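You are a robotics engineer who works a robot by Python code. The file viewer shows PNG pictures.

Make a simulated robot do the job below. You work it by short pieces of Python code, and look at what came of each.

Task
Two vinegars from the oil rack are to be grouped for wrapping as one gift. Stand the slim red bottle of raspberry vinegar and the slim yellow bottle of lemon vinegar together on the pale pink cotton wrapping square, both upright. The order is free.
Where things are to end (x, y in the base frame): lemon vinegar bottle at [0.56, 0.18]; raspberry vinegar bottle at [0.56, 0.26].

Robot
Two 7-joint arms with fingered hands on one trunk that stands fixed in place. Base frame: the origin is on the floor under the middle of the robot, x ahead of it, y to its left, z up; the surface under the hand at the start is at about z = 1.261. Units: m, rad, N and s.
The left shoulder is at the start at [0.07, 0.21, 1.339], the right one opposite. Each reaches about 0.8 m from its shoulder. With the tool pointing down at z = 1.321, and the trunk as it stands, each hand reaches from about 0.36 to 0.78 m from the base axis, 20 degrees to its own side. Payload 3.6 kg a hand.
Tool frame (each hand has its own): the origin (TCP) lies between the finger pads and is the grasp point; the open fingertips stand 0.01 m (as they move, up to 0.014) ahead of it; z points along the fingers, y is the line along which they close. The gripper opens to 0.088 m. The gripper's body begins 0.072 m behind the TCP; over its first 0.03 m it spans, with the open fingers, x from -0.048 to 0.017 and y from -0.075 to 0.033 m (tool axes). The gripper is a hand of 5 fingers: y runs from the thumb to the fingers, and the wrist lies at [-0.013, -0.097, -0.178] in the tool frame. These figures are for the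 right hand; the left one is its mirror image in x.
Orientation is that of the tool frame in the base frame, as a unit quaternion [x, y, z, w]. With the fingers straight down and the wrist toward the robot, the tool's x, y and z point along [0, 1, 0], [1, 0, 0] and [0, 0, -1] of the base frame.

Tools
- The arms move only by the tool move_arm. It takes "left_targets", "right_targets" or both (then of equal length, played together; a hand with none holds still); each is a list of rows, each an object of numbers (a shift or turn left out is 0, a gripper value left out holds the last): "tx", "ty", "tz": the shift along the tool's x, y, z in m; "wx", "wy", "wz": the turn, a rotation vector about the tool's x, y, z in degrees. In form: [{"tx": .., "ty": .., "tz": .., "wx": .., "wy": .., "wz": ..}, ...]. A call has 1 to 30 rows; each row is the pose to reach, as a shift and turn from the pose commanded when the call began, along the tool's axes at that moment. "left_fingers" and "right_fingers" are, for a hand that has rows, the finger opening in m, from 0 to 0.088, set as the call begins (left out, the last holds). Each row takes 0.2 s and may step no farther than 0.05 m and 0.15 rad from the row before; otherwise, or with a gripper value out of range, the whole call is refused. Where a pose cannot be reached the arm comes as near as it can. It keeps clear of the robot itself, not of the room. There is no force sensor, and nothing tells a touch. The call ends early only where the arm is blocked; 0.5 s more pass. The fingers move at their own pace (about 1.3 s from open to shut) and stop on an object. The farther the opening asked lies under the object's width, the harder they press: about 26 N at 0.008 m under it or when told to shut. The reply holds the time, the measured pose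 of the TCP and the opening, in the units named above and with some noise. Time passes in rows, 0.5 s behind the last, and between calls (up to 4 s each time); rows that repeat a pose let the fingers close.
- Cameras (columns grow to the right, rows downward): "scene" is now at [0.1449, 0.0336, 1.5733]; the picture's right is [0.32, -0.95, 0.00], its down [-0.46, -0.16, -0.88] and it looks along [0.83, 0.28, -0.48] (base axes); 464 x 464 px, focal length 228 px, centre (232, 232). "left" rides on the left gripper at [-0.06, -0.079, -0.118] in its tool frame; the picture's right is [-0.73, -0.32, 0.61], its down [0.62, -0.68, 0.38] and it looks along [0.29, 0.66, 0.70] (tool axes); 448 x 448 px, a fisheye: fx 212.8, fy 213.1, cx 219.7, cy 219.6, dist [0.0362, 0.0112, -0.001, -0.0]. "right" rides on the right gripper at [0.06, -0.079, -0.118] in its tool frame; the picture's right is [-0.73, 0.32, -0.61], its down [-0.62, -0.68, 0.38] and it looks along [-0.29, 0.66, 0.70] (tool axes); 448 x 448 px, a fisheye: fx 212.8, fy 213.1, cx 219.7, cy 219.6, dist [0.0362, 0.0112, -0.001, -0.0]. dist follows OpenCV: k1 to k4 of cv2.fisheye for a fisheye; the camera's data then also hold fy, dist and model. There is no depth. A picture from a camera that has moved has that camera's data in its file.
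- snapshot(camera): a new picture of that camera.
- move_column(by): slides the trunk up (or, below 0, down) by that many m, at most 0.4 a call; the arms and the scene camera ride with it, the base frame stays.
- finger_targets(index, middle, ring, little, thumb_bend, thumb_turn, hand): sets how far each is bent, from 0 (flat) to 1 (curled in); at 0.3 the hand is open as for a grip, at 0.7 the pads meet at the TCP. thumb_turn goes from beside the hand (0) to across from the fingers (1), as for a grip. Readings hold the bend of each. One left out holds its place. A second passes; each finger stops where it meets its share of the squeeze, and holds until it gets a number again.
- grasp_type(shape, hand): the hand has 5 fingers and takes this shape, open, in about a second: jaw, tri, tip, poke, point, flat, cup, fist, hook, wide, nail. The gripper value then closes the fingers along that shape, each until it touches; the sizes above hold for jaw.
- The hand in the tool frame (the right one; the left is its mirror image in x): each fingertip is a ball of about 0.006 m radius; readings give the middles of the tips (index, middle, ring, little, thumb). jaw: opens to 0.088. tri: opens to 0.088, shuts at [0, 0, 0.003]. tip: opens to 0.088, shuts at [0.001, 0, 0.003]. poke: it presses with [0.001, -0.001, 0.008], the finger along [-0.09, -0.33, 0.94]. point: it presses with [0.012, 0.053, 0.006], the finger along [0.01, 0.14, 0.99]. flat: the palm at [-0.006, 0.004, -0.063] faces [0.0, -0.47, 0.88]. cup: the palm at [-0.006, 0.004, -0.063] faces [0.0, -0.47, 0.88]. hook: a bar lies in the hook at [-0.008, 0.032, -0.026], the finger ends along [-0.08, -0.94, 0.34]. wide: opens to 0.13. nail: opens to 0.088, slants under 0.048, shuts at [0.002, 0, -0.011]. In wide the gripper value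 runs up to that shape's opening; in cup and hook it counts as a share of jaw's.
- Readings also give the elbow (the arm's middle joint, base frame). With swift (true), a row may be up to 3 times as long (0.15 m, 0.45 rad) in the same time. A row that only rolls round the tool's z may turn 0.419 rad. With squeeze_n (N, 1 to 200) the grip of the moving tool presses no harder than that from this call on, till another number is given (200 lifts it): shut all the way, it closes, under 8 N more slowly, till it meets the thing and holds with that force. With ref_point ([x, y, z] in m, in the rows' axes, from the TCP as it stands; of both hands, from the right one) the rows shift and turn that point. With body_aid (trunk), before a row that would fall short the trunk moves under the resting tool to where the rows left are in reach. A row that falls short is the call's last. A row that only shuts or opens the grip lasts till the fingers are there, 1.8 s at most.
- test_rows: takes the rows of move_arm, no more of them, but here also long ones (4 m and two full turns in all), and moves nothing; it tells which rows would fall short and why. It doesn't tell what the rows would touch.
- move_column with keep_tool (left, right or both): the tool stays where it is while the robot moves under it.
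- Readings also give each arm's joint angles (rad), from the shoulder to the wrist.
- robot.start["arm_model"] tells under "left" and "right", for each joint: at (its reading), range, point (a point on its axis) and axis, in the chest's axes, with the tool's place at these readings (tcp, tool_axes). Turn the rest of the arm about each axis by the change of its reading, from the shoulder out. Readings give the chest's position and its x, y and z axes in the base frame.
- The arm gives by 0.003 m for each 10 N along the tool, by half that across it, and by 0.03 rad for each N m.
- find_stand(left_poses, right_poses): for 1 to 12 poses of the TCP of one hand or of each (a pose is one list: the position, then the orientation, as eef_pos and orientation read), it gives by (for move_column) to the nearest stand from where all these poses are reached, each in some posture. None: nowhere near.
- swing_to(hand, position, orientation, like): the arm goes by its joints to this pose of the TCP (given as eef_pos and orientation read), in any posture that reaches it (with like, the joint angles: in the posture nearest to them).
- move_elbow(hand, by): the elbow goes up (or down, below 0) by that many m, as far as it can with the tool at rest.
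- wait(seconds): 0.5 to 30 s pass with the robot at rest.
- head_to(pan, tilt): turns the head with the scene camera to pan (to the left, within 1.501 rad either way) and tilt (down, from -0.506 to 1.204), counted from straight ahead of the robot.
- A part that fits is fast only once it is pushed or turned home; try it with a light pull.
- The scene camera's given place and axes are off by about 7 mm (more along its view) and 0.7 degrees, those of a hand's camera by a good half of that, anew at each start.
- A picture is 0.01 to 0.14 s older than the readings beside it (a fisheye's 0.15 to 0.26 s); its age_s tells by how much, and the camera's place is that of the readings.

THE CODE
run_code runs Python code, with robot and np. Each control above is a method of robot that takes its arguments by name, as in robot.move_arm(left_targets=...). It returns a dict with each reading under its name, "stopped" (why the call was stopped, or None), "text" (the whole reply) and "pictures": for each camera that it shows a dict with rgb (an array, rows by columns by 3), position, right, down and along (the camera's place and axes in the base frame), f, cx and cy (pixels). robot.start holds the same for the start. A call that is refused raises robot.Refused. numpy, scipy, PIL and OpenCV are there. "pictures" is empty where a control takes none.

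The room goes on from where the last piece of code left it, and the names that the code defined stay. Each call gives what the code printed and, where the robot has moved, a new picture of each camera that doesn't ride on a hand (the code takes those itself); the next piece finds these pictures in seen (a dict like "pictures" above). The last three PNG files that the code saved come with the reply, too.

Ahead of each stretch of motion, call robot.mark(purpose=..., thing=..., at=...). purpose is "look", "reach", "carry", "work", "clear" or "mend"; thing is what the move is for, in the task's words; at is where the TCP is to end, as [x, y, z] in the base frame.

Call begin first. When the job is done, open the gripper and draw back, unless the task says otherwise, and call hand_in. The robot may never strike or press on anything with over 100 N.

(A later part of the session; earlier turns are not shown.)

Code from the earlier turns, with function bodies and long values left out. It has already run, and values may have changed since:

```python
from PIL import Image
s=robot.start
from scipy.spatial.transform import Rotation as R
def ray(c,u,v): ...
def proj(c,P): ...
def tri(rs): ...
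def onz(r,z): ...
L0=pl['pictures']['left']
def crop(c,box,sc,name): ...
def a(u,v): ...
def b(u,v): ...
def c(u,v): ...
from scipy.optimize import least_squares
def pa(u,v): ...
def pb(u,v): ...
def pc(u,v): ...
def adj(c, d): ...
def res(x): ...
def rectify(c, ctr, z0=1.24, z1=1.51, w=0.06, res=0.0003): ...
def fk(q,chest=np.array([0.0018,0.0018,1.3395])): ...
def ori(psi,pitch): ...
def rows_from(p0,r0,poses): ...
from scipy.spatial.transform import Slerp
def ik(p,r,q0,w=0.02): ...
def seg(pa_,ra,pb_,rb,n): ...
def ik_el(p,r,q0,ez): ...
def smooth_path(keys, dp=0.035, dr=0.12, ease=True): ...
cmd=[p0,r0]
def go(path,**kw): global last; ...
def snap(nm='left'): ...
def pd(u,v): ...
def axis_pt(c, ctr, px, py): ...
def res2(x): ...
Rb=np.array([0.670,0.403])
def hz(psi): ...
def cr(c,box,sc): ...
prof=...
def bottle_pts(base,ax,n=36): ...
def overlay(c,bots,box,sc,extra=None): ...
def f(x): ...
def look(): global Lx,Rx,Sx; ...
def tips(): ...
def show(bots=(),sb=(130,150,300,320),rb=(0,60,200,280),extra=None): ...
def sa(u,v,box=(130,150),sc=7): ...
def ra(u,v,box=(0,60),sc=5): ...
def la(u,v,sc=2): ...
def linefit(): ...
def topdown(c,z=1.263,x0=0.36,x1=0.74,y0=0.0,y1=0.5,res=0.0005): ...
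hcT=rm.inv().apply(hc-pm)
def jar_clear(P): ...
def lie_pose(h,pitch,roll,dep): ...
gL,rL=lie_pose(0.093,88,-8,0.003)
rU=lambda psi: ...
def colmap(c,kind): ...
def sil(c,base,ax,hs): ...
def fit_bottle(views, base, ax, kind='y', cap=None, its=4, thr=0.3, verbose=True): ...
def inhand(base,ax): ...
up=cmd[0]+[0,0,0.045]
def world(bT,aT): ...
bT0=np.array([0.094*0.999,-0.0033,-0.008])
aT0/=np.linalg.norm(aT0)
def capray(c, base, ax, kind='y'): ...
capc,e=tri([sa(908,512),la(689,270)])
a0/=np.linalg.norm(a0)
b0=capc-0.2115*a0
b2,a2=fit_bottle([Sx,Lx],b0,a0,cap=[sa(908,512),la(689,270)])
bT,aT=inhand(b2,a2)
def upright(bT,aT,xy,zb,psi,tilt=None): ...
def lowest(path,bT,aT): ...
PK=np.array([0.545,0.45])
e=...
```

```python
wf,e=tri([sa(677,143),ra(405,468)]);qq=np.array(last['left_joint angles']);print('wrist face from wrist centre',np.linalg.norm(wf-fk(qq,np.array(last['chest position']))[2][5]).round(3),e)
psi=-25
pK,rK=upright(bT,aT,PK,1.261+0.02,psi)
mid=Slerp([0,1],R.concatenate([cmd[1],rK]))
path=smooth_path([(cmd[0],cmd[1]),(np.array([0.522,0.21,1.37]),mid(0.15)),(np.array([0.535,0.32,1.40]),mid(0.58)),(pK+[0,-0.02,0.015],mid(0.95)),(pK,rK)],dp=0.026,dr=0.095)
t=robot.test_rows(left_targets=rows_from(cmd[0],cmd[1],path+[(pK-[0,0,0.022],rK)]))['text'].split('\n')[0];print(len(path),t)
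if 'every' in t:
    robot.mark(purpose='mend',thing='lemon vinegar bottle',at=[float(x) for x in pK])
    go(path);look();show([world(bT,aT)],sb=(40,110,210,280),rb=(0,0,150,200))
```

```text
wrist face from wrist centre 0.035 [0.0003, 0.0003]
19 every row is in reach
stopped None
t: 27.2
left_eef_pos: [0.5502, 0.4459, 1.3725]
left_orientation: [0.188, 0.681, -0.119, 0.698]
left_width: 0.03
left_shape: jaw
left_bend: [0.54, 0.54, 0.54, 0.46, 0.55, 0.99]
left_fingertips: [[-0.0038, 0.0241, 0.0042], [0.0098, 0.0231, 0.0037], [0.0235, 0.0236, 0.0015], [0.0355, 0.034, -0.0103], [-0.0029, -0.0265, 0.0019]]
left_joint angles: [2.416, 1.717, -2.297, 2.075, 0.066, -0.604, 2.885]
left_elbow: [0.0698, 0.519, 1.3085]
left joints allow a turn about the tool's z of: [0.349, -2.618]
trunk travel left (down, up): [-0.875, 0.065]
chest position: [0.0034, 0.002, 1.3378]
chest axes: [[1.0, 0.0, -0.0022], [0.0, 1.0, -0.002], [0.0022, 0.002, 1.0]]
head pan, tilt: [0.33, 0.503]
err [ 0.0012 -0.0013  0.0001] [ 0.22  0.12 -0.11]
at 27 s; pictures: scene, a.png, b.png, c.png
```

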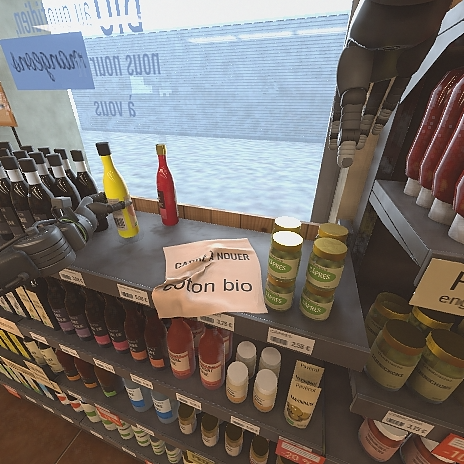

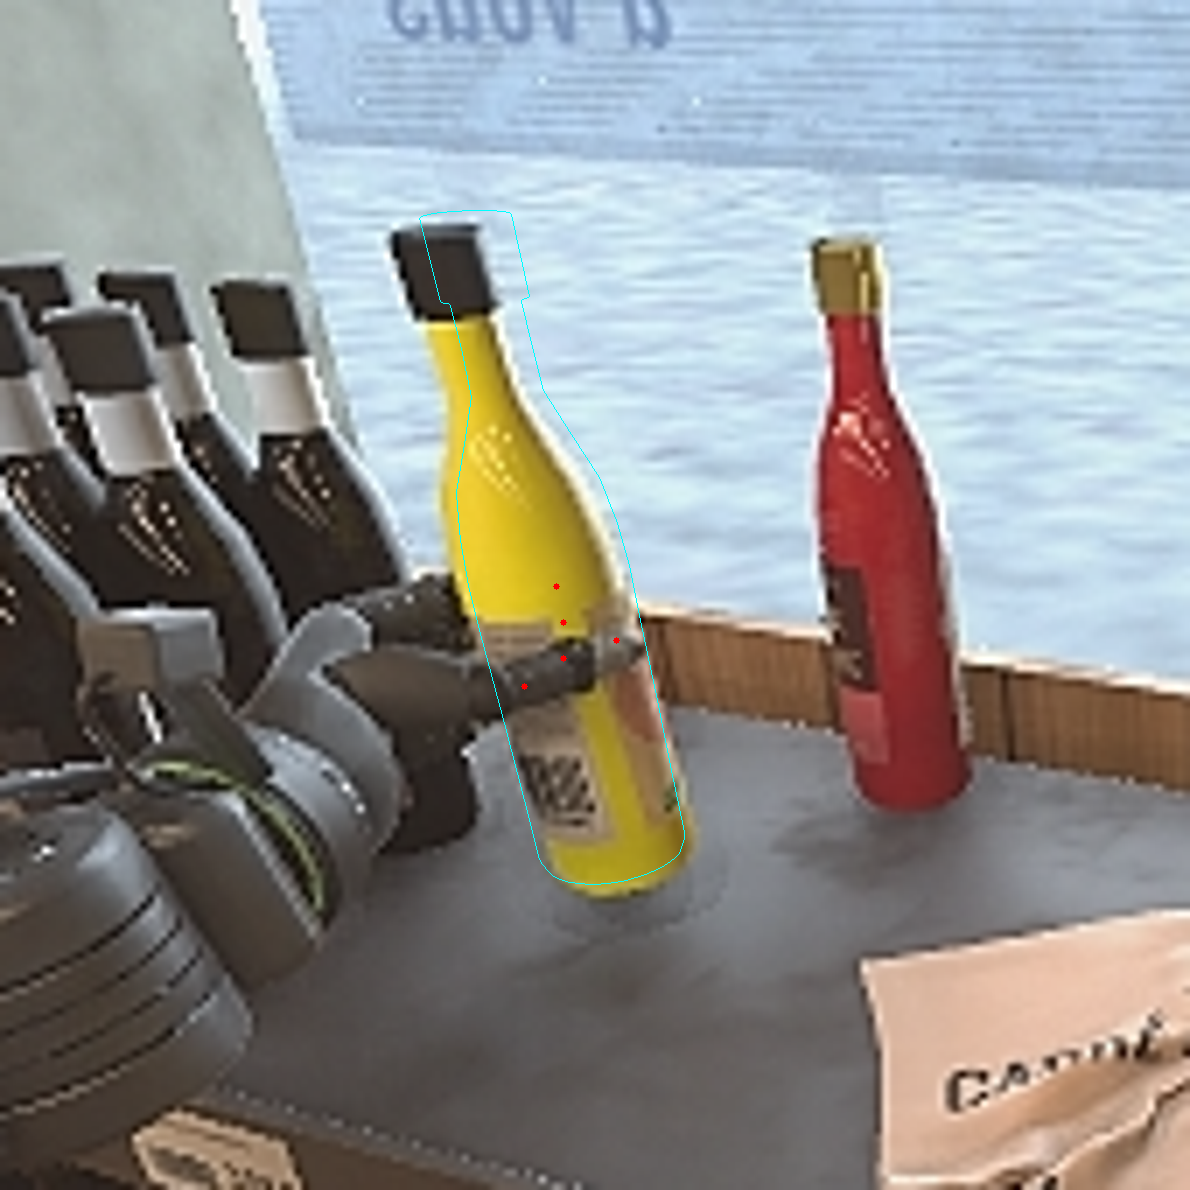

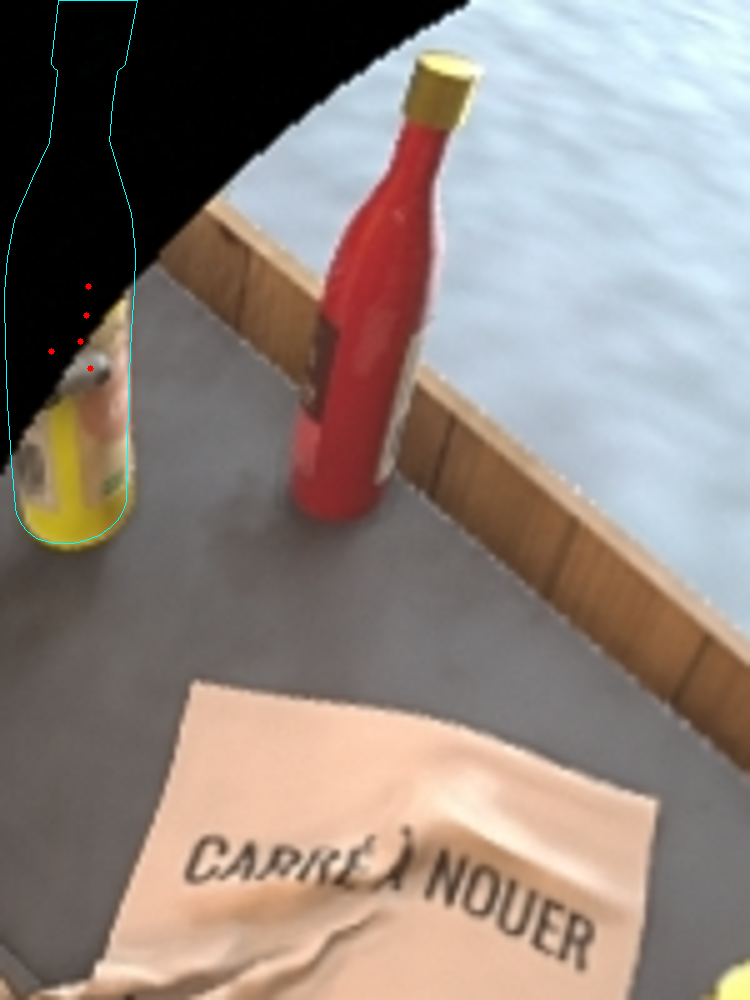

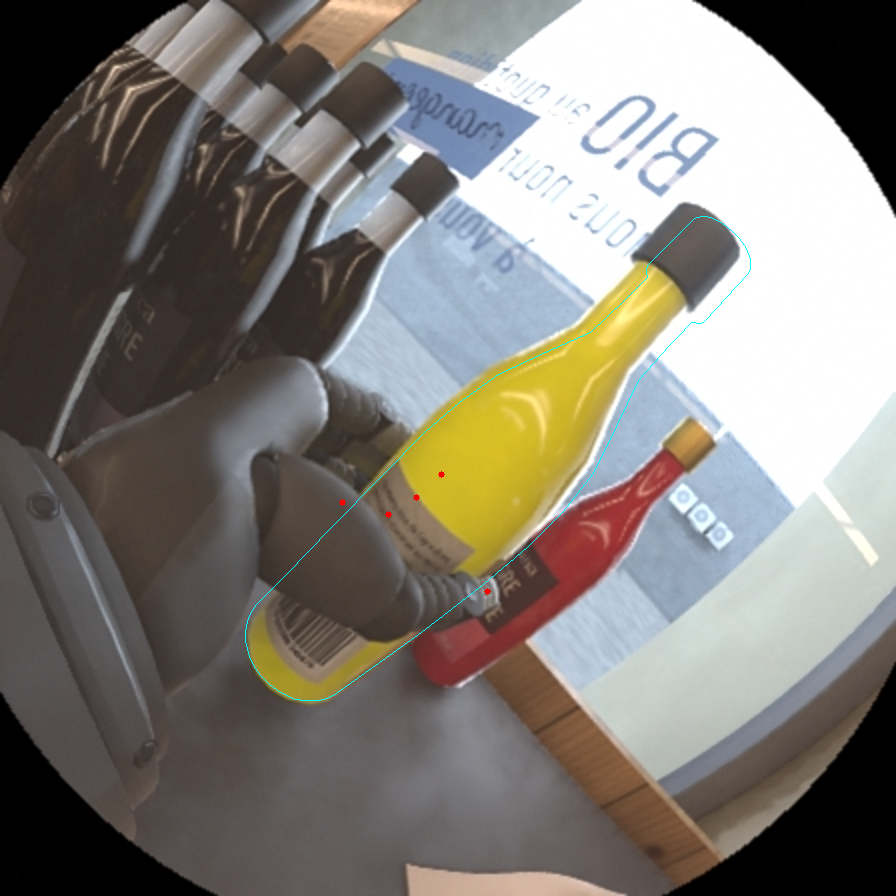

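```python
def mount(c,o):
    pm=np.array(o['left_eef_pos']);rm=R.from_quat(o['left_orientation'])
    return rm.inv().apply(c['position']-pm),rm.inv().apply(np.array([c['right'],c['down'],c['along']]))
m0=mount(L0,s);print(m0);print(mount(snap('left'),last))
sb=(40,110)
capr=[sa(445,272,sb),la(686,256)];capc,e=tri(capr);print(capc,e)
b0,a0=world(bT,aT);a0=(capc-(b0+0.094*a0));a0/=np.linalg.norm(a0);b0=capc-0.2115*a0
b2,a2=fit_bottle([Sx,Lx,Rx],b0,a0,cap=capr);bT,aT=inhand(b2,a2);show([(b2,a2),(np.r_[Rb,1.261],[0,0,1.])],sb=(40,110,210,280),rb=(0,0,150,200))
```

```text
(array([-0.05925308, -0.07981776, -0.11742916]), array([[-0.72729013, -0.32188513,  0.60607527],
       [ 0.62210899, -0.68216632,  0.38435733],
       [ 0.28965533,  0.65662554,  0.69631913]]))
(array([-0.05821055, -0.07825075, -0.11792643]), array([[-0.725684  , -0.32190678,  0.60806629],
       [ 0.62278911, -0.6829646 ,  0.38179631],
       [ 0.29233048,  0.65570662,  0.69614572]]))
[0.53768873 0.45244297 1.48926736] [0.0001, 0.0001]
edges [47, 62, 1] median res 0.0005 base [0.5408 0.4476 1.2778] axis [-0.016  0.022  1.   ]
in tool: axis [-0.993  0.113 -0.022] passes [ 0.     -0.0012 -0.0115] at h 0.0946
  tip h 0.101 r 0.0294  tip h 0.087 r 0.0294  tip h 0.074 r 0.0301  tip h 0.063 r 0.0390  tip h 0.094 r 0.0288
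at 27 s; pictures: a.png, b.png, c.png
```

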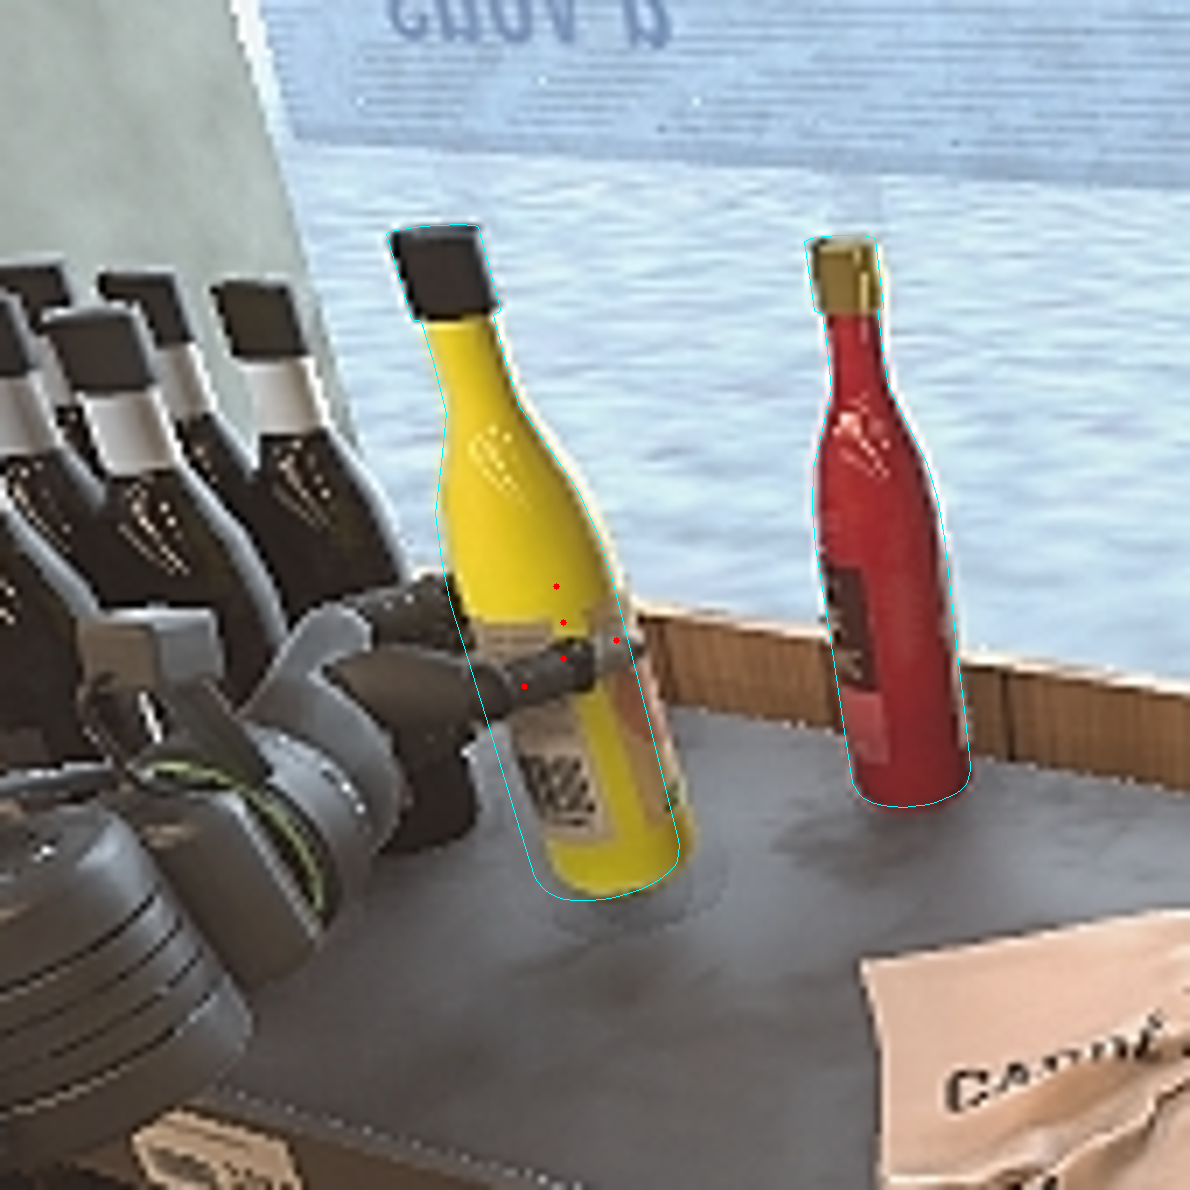

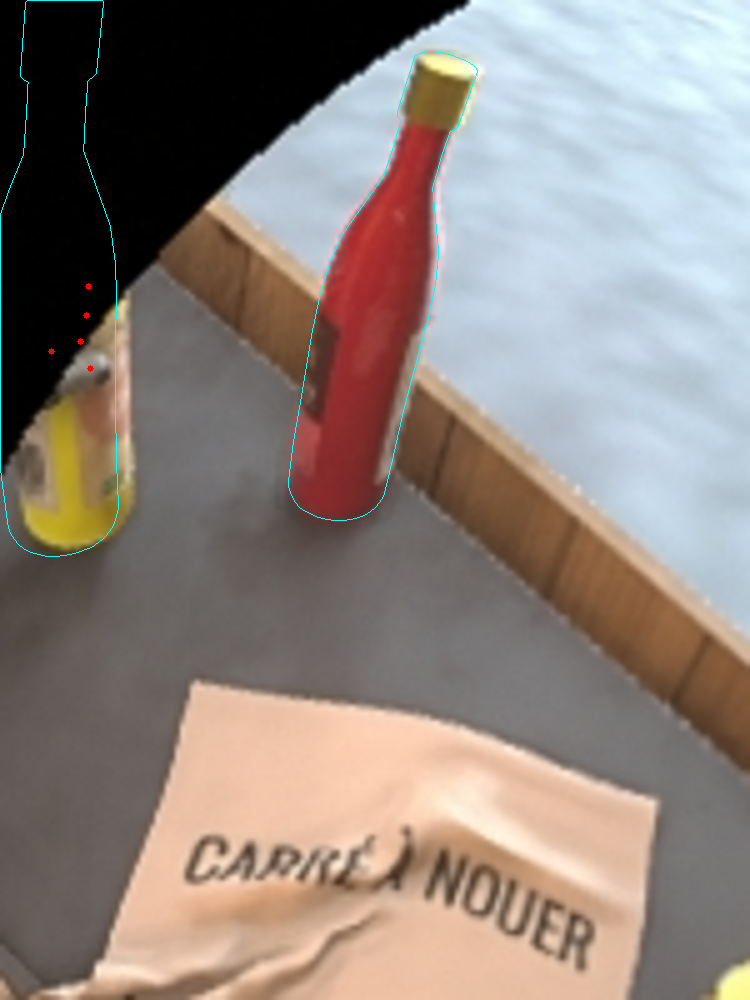

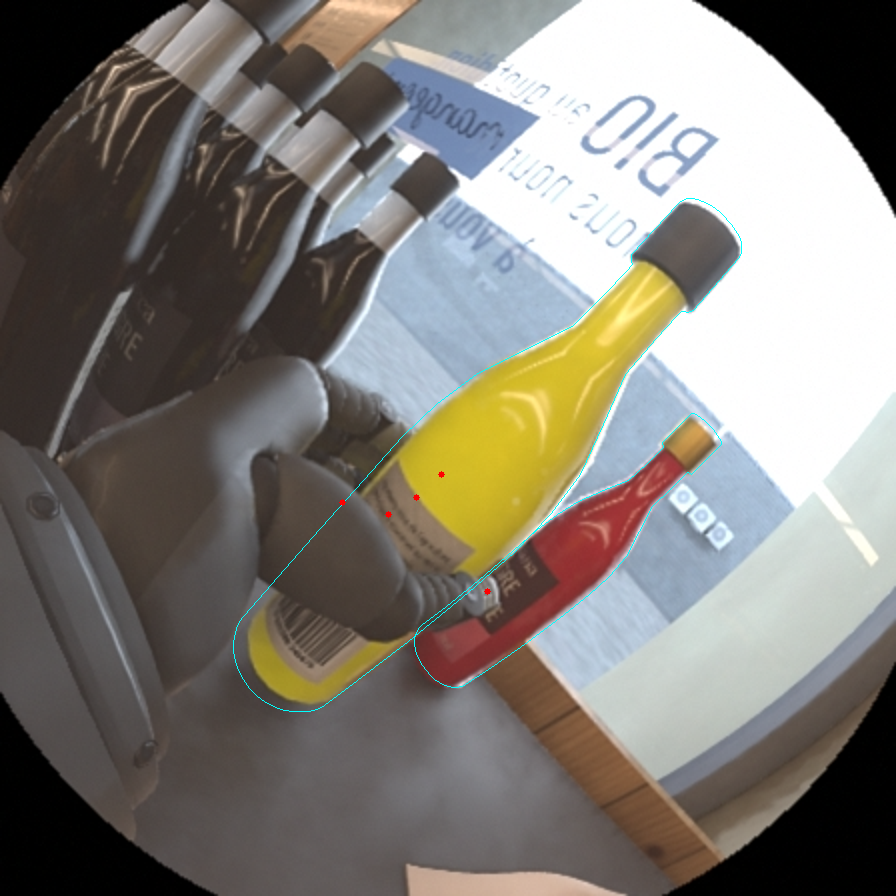

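```python
poly=np.vstack([[0,0],prof,[prof[-1,0],0]])
def sdf(P,base,ax):
    v=P-base;h=v@ax;r=np.linalg.norm(v-np.outer(h,ax),axis=1);Q=np.c_[h,r]
    A=poly[:-1][None];B=poly[1:][None];t=np.clip(((Q[:,None]-A)*(B-A)).sum(2)/((B-A)**2).sum(2),0,1)
    d=np.linalg.norm(Q[:,None]-A-t[...,None]*(B-A),axis=2).min(1)
    ins=(h>0)&(h<prof[-1,0])&(r<np.interp(h,*prof.T));return np.where(ins,-d,d)
def fit_outline(rays,base,ax,cap=()):
    e1=np.cross(ax,[0.3,0.5,0.81]);e1/=np.linalg.norm(e1);e2=np.cross(ax,e1)
    def mk(x):
        a_=ax+x[3]*e1+x[4]*e2;a_/=np.linalg.norm(a_);return base+0.1*ax+x[:3]-0.1*a_,a_
    def f(x):
        b_,a_=mk(x);r=[]
        for o,d in rays:
            t0=(b_+0.11*a_-o)@d;r.append(sdf(o+np.outer(t0+np.arange(-0.13,0.13,0.001),d),b_,a_).min())
        for o,d in cap: r+=list(1.5*np.cross(b_+0.2115*a_-o,d))
        return np.r_[r,0.02*x[:3],0.002*x[3:]]
    o=least_squares(f,np.zeros(5),loss='soft_l1',f_scale=0.001,diff_step=None,x_scale=[1,1,1,10,10]);b_,a_=mk(o.x)
    print('res mm',(o.fun[:-5]*1000).round(1),'\nbase',b_.round(4),'axis',a_.round(3));return b_,a_
rays=[sa(545,850,sb),sa(692,830,sb),sa(612,895,sb),sa(443,500,sb),sa(612,560,sb),la(250,640),la(275,688),la(310,702),la(440,410),la(560,510),ra(18,500,(0,0)),ra(135,490,(0,0)),ra(70,550,(0,0))]
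b2,a2=fit_outline(rays,b2,a2,capr);bT,aT=inhand(b2,a2)
```

```text
res mm [ 0.1 -0.3  1.7  0.3 -1.2 -0.7 -1.1 -0.8 -0.5  1.1  1.2  0.9  0.6  0.3
 -0.3 -0.1 -0.2  0.3  0.2] 
base [0.5492 0.4476 1.278 ] axis [-0.057  0.021  0.998]
in tool: axis [-0.994  0.095 -0.058] passes [ 0.      0.0007 -0.0074] at h 0.0947
  tip h 0.100 r 0.0259  tip h 0.086 r 0.0256  tip h 0.073 r 0.0262  tip h 0.063 r 0.0369  tip h 0.094 r 0.0288
at 27 s; pictures: none, as the robot has not moved
```

```python
PK=np.array([0.547,0.448])
def sync():
    # what to add to a wanted measured place to get the command
    return cmd[0]-np.array(last['left_eef_pos'])
pK,rK=upright(bT,aT,PK,1.2600,-25);pK=pK+sync()
sl=Slerp([0,1],R.concatenate([cmd[1],rK]))
path=[(cmd[0]+(pK-cmd[0])*t,sl(u)) for t,u in ((0.25,0.45),(0.55,0.9),(0.8,1),(0.95,1),(1,1))]
robot.mark(purpose='mend',thing='lemon vinegar bottle',at=[float(x) for x in pK])
go(path);look();show([(np.r_[PK,1.261],[0,0,1.])],sb=(40,110,210,280),rb=(0,0,150,200))
```

```text
stopped None
t: 28.5
left_eef_pos: [0.5529, 0.445, 1.3544]
left_orientation: [0.191, 0.701, -0.12, 0.676]
left_width: 0.03
left_shape: jaw
left_bend: [0.54, 0.54, 0.54, 0.46, 0.55, 0.99]
left_fingertips: [[-0.0038, 0.0241, 0.0042], [0.0098, 0.0231, 0.0037], [0.0235, 0.0236, 0.0015], [0.0355, 0.034, -0.0103], [-0.0032, -0.0268, 0.0019]]
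left_joint angles: [2.381, 1.71, -2.288, 2.07, 0.112, -0.607, 2.833]
left_elbow: [0.0731, 0.5174, 1.31]
left joints allow a turn about the tool's z of: [0.349, -2.618]
trunk travel left (down, up): [-0.875, 0.065]
chest position: [0.0035, 0.0021, 1.3378]
chest axes: [[1.0, 0.0, -0.0023], [0.0, 1.0, -0.0021], [0.0023, 0.0021, 1.0]]
head pan, tilt: [0.33, 0.503]
err [ 0.0007 -0.0006  0.0003] [-0.33  0.03 -0.29]
at 29 s; pictures: scene, a.png, b.png, c.png
```

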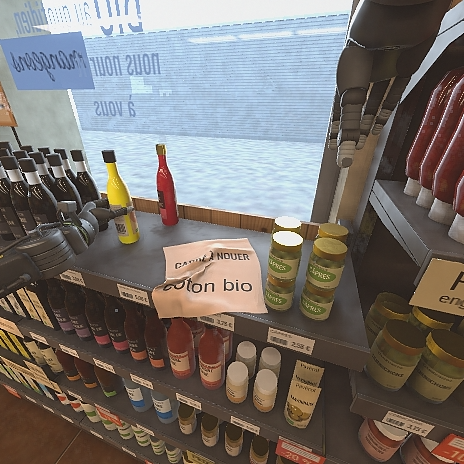

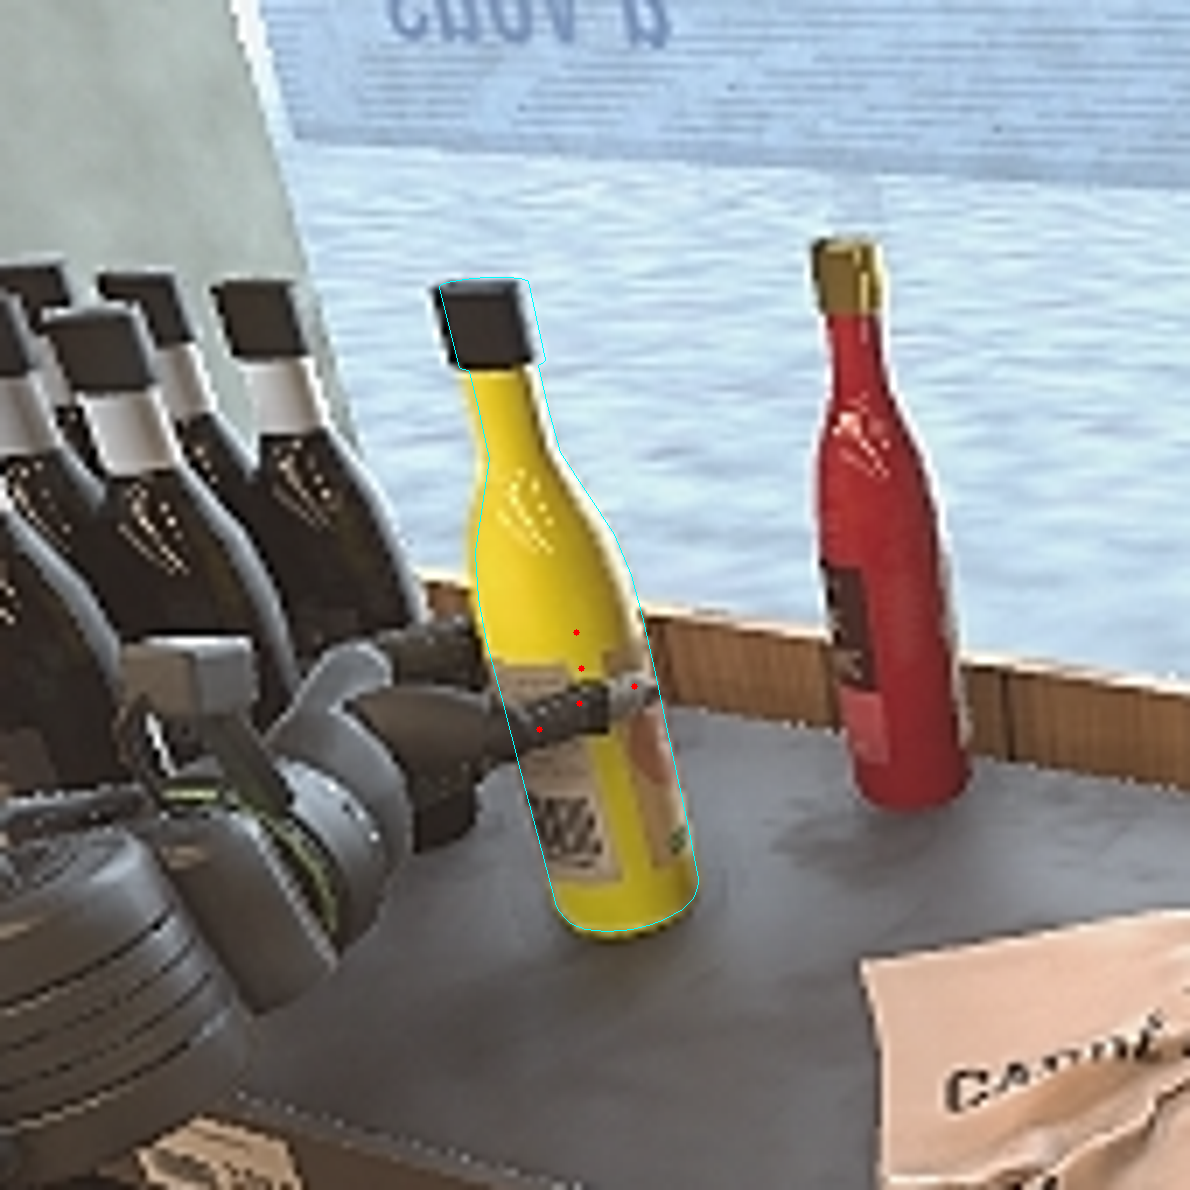

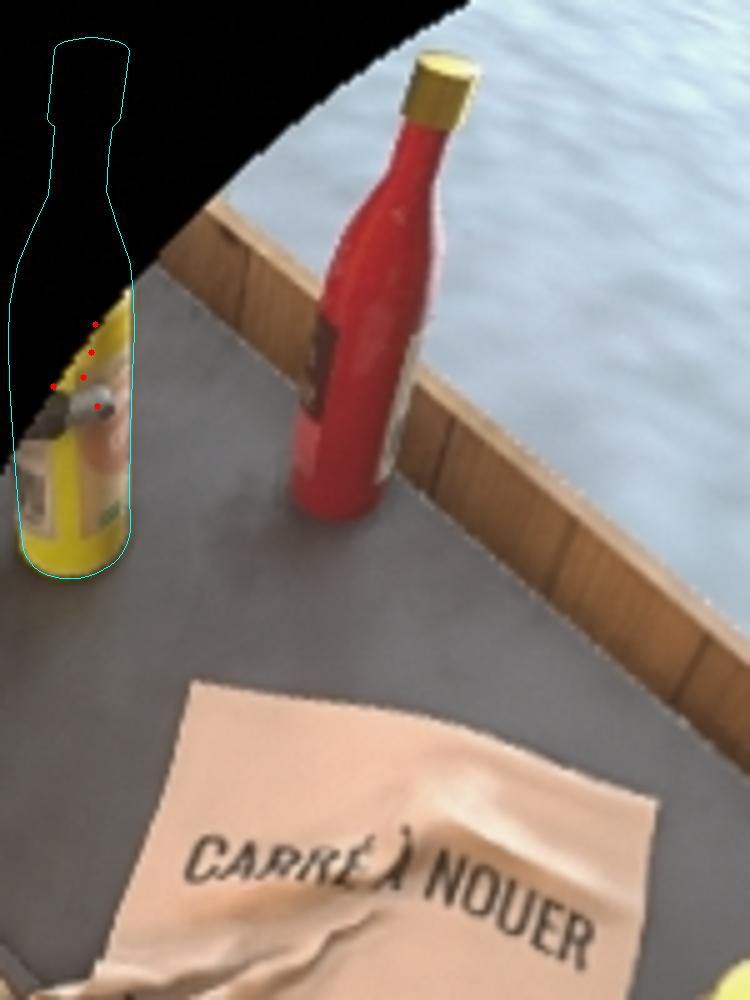

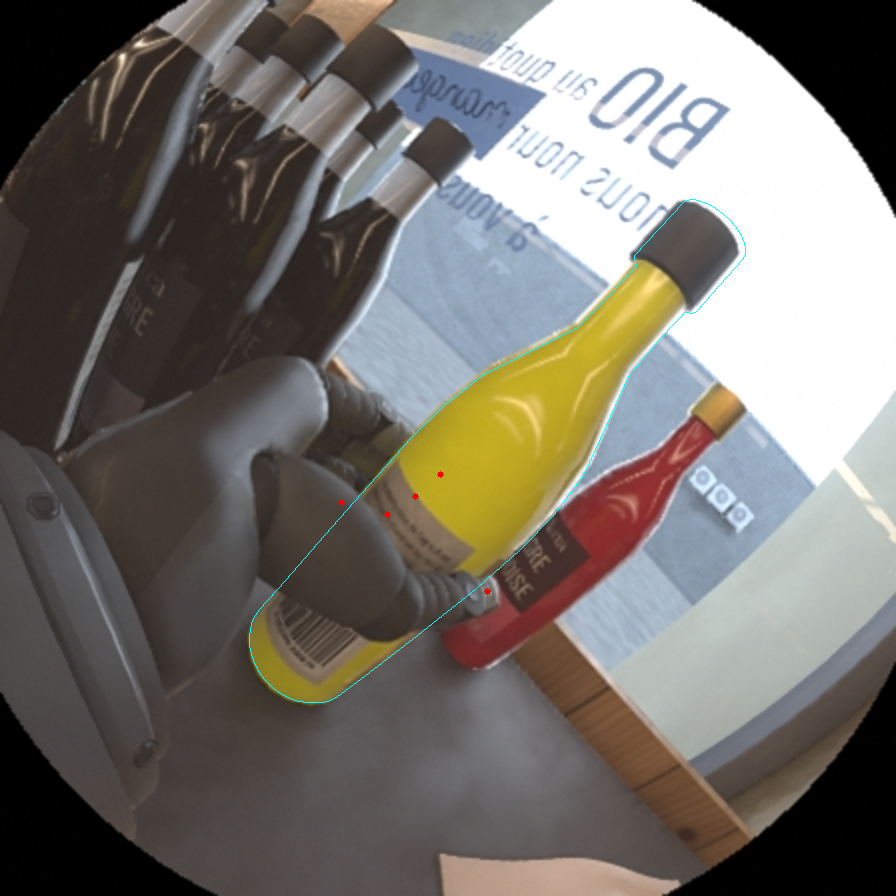

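```python
robot.mark(purpose='mend',thing='lemon vinegar bottle',at=[float(x) for x in cmd[0]])
go([(cmd[0],cmd[1])],left_fingers=0.08)
look()
Image.fromarray(overlay(Sx,[(np.r_[PK,1.261],[0,0,1.])],(80,130,290,330),6)).save('a.png')
Image.fromarray(np.hstack([topdown(Sx,x0=0.30,y1=0.45),topdown(Rx,x0=0.30,y1=0.45)])).save('c.png')
Image.fromarray(cr(Rx,(0,100,170,290),6)).save('b.png')
```

```text
stopped None
t: 29.9
left_eef_pos: [0.5526, 0.4447, 1.3542]
left_orientation: [0.191, 0.701, -0.12, 0.676]
left_width: 0.0807
left_shape: jaw
left_bend: [0.33, 0.34, 0.34, 0.34, 0.33, 0.98]
left_fingertips: [[-0.0052, 0.0462, 0.0044], [0.0092, 0.0449, 0.0038], [0.0223, 0.0464, -0.0002], [0.0359, 0.0445, -0.0143], [0.0002, -0.0471, 0.002]]
left_joint angles: [2.379, 1.709, -2.292, 2.066, 0.108, -0.606, 2.834]
left_elbow: [0.0669, 0.5172, 1.3085]
left joints allow a turn about the tool's z of: [0.349, -2.618]
trunk travel left (down, up): [-0.875, 0.065]
chest position: [0.0018, 0.0019, 1.3373]
chest axes: [[1.0, 0.0001, -0.0016], [-0.0001, 1.0, -0.0015], [0.0016, 0.0015, 1.0]]
head pan, tilt: [0.33, 0.503]
err [ 0.0004 -0.0009  0.0001] [-0.33  0.03 -0.29]
at 30 s; pictures: scene, a.png, c.png, b.png
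```

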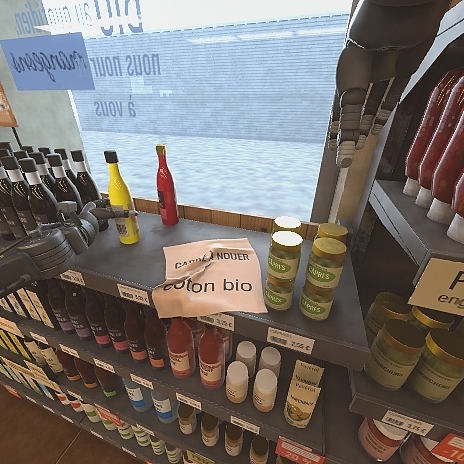

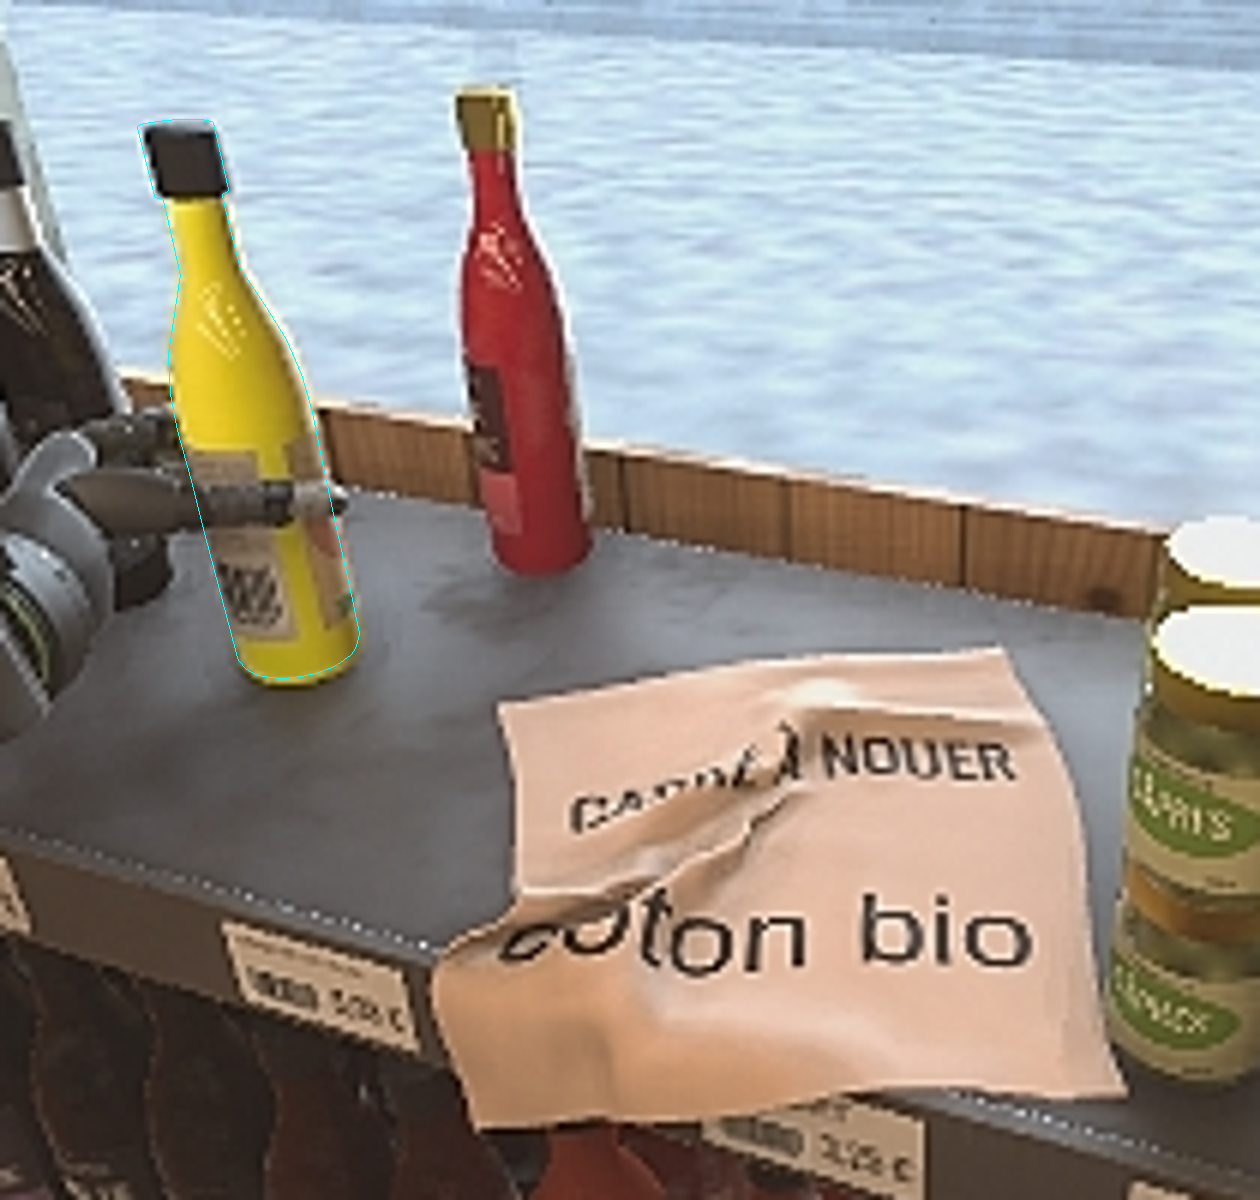

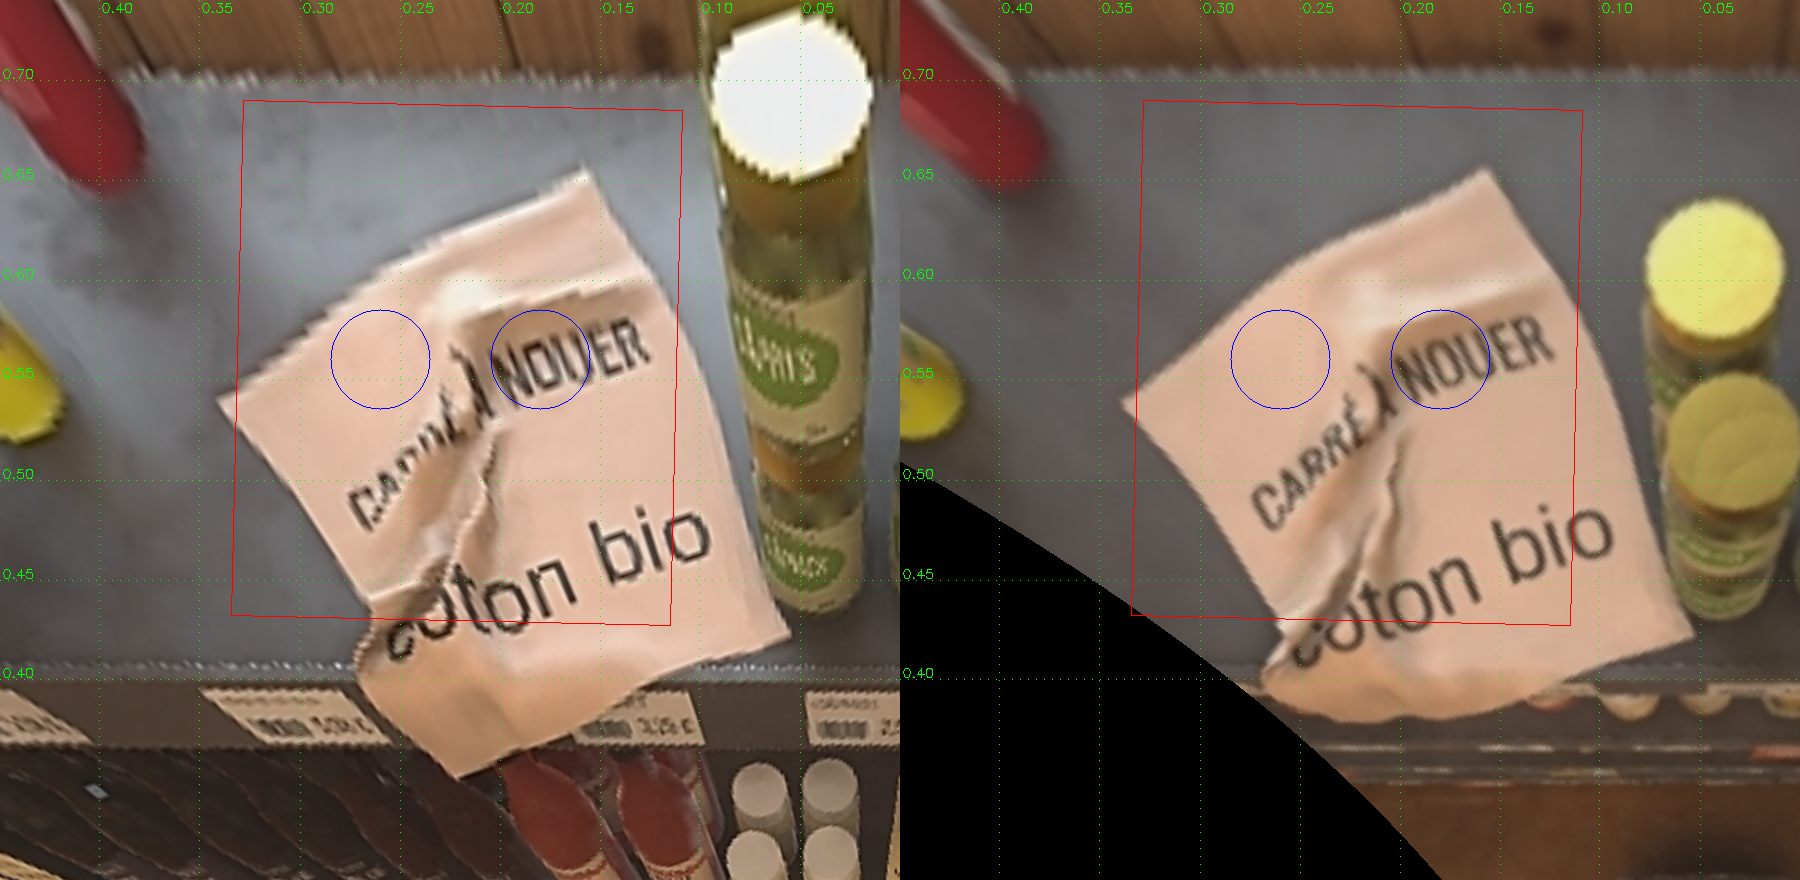

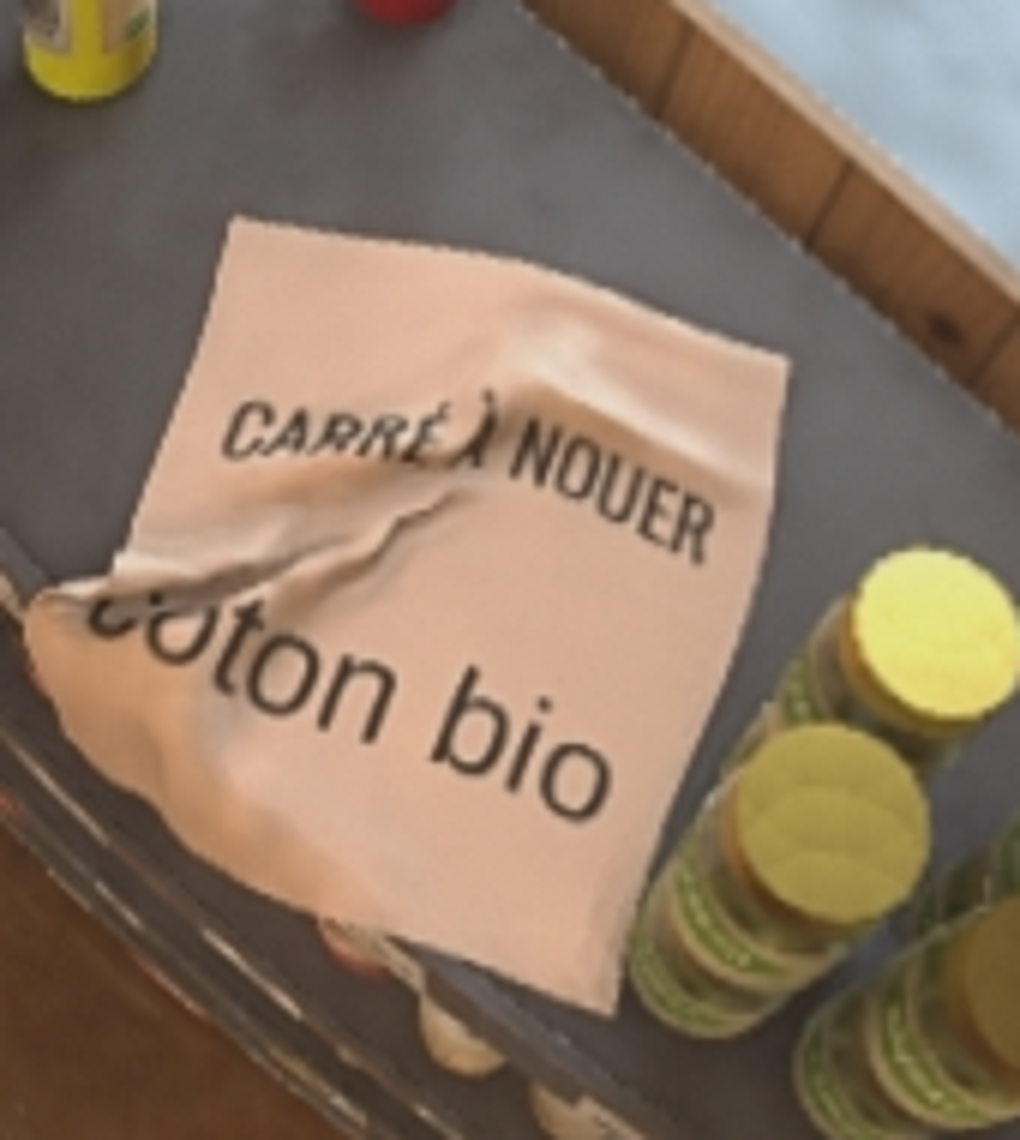

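```python
def hand_pts(w):
    a_=w/2+0.007;P=[]
    for x,zt in ((-0.005,0.003),(0.009,0.003),(0.023,0.0),(0.036,-0.014)):
        xk=-0.012+(x+0.005)/0.041*0.05
        for t in (0,0.33,0.66,1): P.append([x+(xk-x)*t,a_+(0.05-a_)*t,zt+(-0.06-zt)*t,0.007+0.005*t])
    for t in (0,0.33,0.66,1): P.append([0,-a_+(-0.035+a_)*t,0.003-0.07*t,0.008+0.01*t])
    P+=[[0.013,0.01,-0.09,0.03],[0.013,-0.035,-0.105,0.04],[0.013,-0.065,-0.135,0.045],[0.013,-0.097,-0.178,0.055],[*hcT,0.022]]
    return np.array(P)
DARK=[(0.456,0.583),(0.519,0.593),(0.585,0.598)]
def clear(path,w,bots):
    H=hand_pts(w);out={}
    for i,(p,r) in enumerate(path):
        W=p+r.apply(H[:,:3]);d={}
        for n,xy in bots.items(): d[n]=(sdf(W,np.r_[xy,1.261],np.array([0,0,1.]))-H[:,3]).min()
        d['dark']=min((sdf(W,np.r_[xy,1.255],np.array([0,0,1.]))-H[:,3]-0.002).min() for xy in DARK)
        d['jars']=min(jar_clear(x)-h for x,h in zip(W,H[:,3]))
        d['shelf']=(np.hypot(np.maximum(0.40-W[:,0],0),np.maximum(W[:,2]-1.261,0))-H[:,3]).min()
        d['rail']=(np.hypot(np.maximum(0.725-W[:,0],0),np.maximum(W[:,2]-1.31,0))-H[:,3]).min()
        for k,v in d.items():
            if k not in out or v<out[k][0]: out[k]=(round(float(v),3),i)
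    return out
FL=np.array([0.540,0.342]);
def cloth_pose(corner,ang,u,v,z):
    a_=np.radians(ang);ex=np.array([np.cos(a_),np.sin(a_)]);ey=np.array([-np.sin(a_),np.cos(a_)])
    return np.r_[corner-u*ex-v*ey,z],ori(ang-90,86)
cA,rA=cloth_pose(FL,37,0.044,0.047,1.285);cB,rB=cloth_pose(np.array([0.684,0.332]),-1,0.044,0.047,1.27);print(cA,cB)
back=smooth_path([(cmd[0],cmd[1]),(cmd[0]+[-0.024,0.011,0.003],cmd[1]),(np.array([0.485,0.452,1.368]),ori(-26,10))],dp=0.024)
over=smooth_path([back[-1],(np.array([0.475,0.375,1.368]),ori(-32,38)),(cA+[-0.008,0.008,0.025],ori(-50,80)),(cA,rA)],dp=0.032,dr=0.125)
print(len(back),clear(back,0.08,{'Y':PK,'R':Rb}));print(len(over),clear(over,0.06,{'Y':PK,'R':Rb}));print(clear(seg(cA,rA,cB,rB,6),0.03,{'Y':PK,'R':Rb}))
print(robot.test_rows(left_targets=rows_from(cmd[0],cmd[1],back+over+[(cA-[0,0,0.015],rA),(cB,rB),(cB+[0,0,0.04],rB)]))['text'].split('\n')[0])
q=np.array(last['left_joint angles'])
for i,(p,r) in enumerate(back+over+seg(cA,rA,cB,rB,6)):
    q,e=ik(p,r,q)
    if i%3==0: print('  ',p.round(3),q.round(2),round(e,3),fk(q)[2][3].round(2),fk(q)[2][5].round(2))
```

```text
[0.53314534 0.27798427 1.285     ] [0.63918644 0.28577506 1.27      ]
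5 {'Y': (0.012, 0), 'R': (0.105, 0), 'dark': (0.016, 2), 'jars': (0.322, 0), 'shelf': (0.038, 0), 'rail': (0.157, 0)}
13 {'Y': (0.016, 1), 'R': (0.098, 12), 'dark': (0.029, 0), 'jars': (0.09, 12), 'shelf': (0.013, 12), 'rail': (0.14, 12)}
{'Y': (0.067, 5), 'R': (0.035, 4), 'dark': (0.208, 5), 'jars': (0.095, 0), 'shelf': (-0.002, 5), 'rail': (0.027, 5)}
every row is in reach
   [0.543 0.451 1.355] [ 2.37  1.75 -2.27  2.07  0.13 -0.58  2.79] 0.0 [0.06 0.52 1.3 ] [0.34 0.44 1.34]
   [0.491 0.454 1.366] [ 2.22  1.9  -1.95  2.2   0.6  -0.68  2.36] 0.0 [0.02 0.51 1.29] [0.29 0.44 1.38]
   [0.478 0.421 1.368] [ 2.2   1.83 -1.8   2.27  0.87 -0.94  2.14] 0.0 [0.03 0.51 1.3 ] [0.28 0.42 1.42]
   [0.475 0.368 1.368] [ 2.23  1.6  -1.71  2.25  1.12 -1.31  1.96] 0.0 [0.09 0.52 1.35] [0.3  0.36 1.47]
   [0.495 0.324 1.35 ] [ 2.49  1.31 -2.04  2.13  1.28 -1.41  1.83] 0.0 [0.14 0.5  1.42] [0.36 0.31 1.5 ]
   [0.524 0.288 1.313] [ 2.4   1.01 -2.12  1.96  1.37 -1.41  1.65] 0.0 [0.2  0.46 1.47] [0.42 0.26 1.48]
   [0.551 0.279 1.282] [ 2.31  0.92 -2.14  1.86  1.36 -1.32  1.46] 0.0 [0.23 0.44 1.47] [0.45 0.25 1.46]
   [0.604 0.283 1.275] [ 2.19  0.9  -2.09  1.62  1.46 -1.07  0.97] 0.0 [0.25 0.43 1.45] [0.5  0.29 1.45]
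at 30 s; pictures: scene
```

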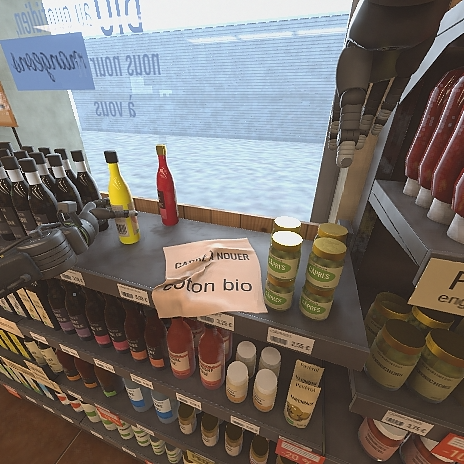

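```python
back=smooth_path([(cmd[0],cmd[1]),(cmd[0]+[-0.024,0.010,0.003],cmd[1]),(np.array([0.48,0.447,1.368]),ori(-25,10))],dp=0.026)
over=smooth_path([back[-1],(np.array([0.47,0.37,1.368]),ori(-32,38)),(cA+[-0.008,0.008,0.025],ori(-50,80)),(cA,rA)],dp=0.032,dr=0.125)
print(clear(back,0.08,{'Y':PK}),clear(over,0.07,{'Y':PK}))
robot.mark(purpose='mend',thing='pale pink cotton wrapping square',at=[float(x) for x in cA])
o=go(back)
if o['stopped'] is None:
    go(over,left_fingers=0.032);look()
    show([(np.r_[PK,1.261],[0,0,1.])],sb=(90,130,280,320),rb=(0,60,200,280))
```

```text
{'Y': (0.013, 0), 'dark': (0.017, 2), 'jars': (0.321, 4), 'shelf': (0.038, 0), 'rail': (0.158, 0)} {'Y': (0.019, 1), 'dark': (0.036, 0), 'jars': (0.09, 12), 'shelf': (0.013, 12), 'rail': (0.14, 12)}
stopped None
t: 31.3
left_eef_pos: [0.4798, 0.4484, 1.3662]
left_orientation: [0.164, 0.749, -0.137, 0.627]
left_width: 0.0806
left_shape: jaw
left_bend: [0.33, 0.34, 0.34, 0.34, 0.34, 0.98]
left_fingertips: [[-0.0052, 0.0462, 0.0044], [0.0093, 0.0453, 0.0038], [0.0231, 0.0463, 0.0007], [0.0359, 0.0459, -0.0148], [0.0002, -0.0471, 0.002]]
left_joint angles: [2.199, 1.915, -1.878, 2.264, 0.656, -0.771, 2.337]
left_elbow: [0.0113, 0.5104, 1.2844]
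left joints allow a turn about the tool's z of: [2.269, -1.745]
trunk travel left (down, up): [-0.875, 0.065]
chest position: [0.0014, 0.0018, 1.3372]
chest axes: [[1.0, 0.0, -0.0012], [0.0, 1.0, -0.0014], [0.0012, 0.0014, 1.0]]
head pan, tilt: [0.33, 0.503]
err [-0.0002  0.0014 -0.0018] [0.08 0.12 0.32]
stopped None
t: 34.6
left_eef_pos: [0.533, 0.2778, 1.284]
left_orientation: [0.449, 0.893, -0.014, 0.031]
left_width: 0.0315
left_shape: jaw
left_bend: [0.55, 0.55, 0.55, 0.55, 0.56, 1.0]
left_fingertips: [[-0.0051, 0.0224, 0.0037], [0.0089, 0.0217, 0.0034], [0.0229, 0.0211, 0.0006], [0.0357, 0.0234, -0.0091], [-0.0002, -0.0224, 0.0033]]
left_joint angles: [2.407, 0.897, -2.227, 1.925, 1.389, -1.367, 1.604]
left_elbow: [0.2231, 0.4342, 1.4821]
left joints allow a turn about the tool's z of: [2.269, -0.524]
trunk travel left (down, up): [-0.875, 0.065]
chest position: [0.0032, 0.0006, 1.3391]
chest axes: [[1.0, 0.0, -0.0021], [0.0, 1.0, -0.001], [0.0021, 0.001, 1.0]]
head pan, tilt: [0.33, 0.503]
err [-0.0001 -0.0002 -0.001 ] [ 0.18 -0.07 -0.38]
at 35 s; pictures: scene, a.png, b.png, c.png
```

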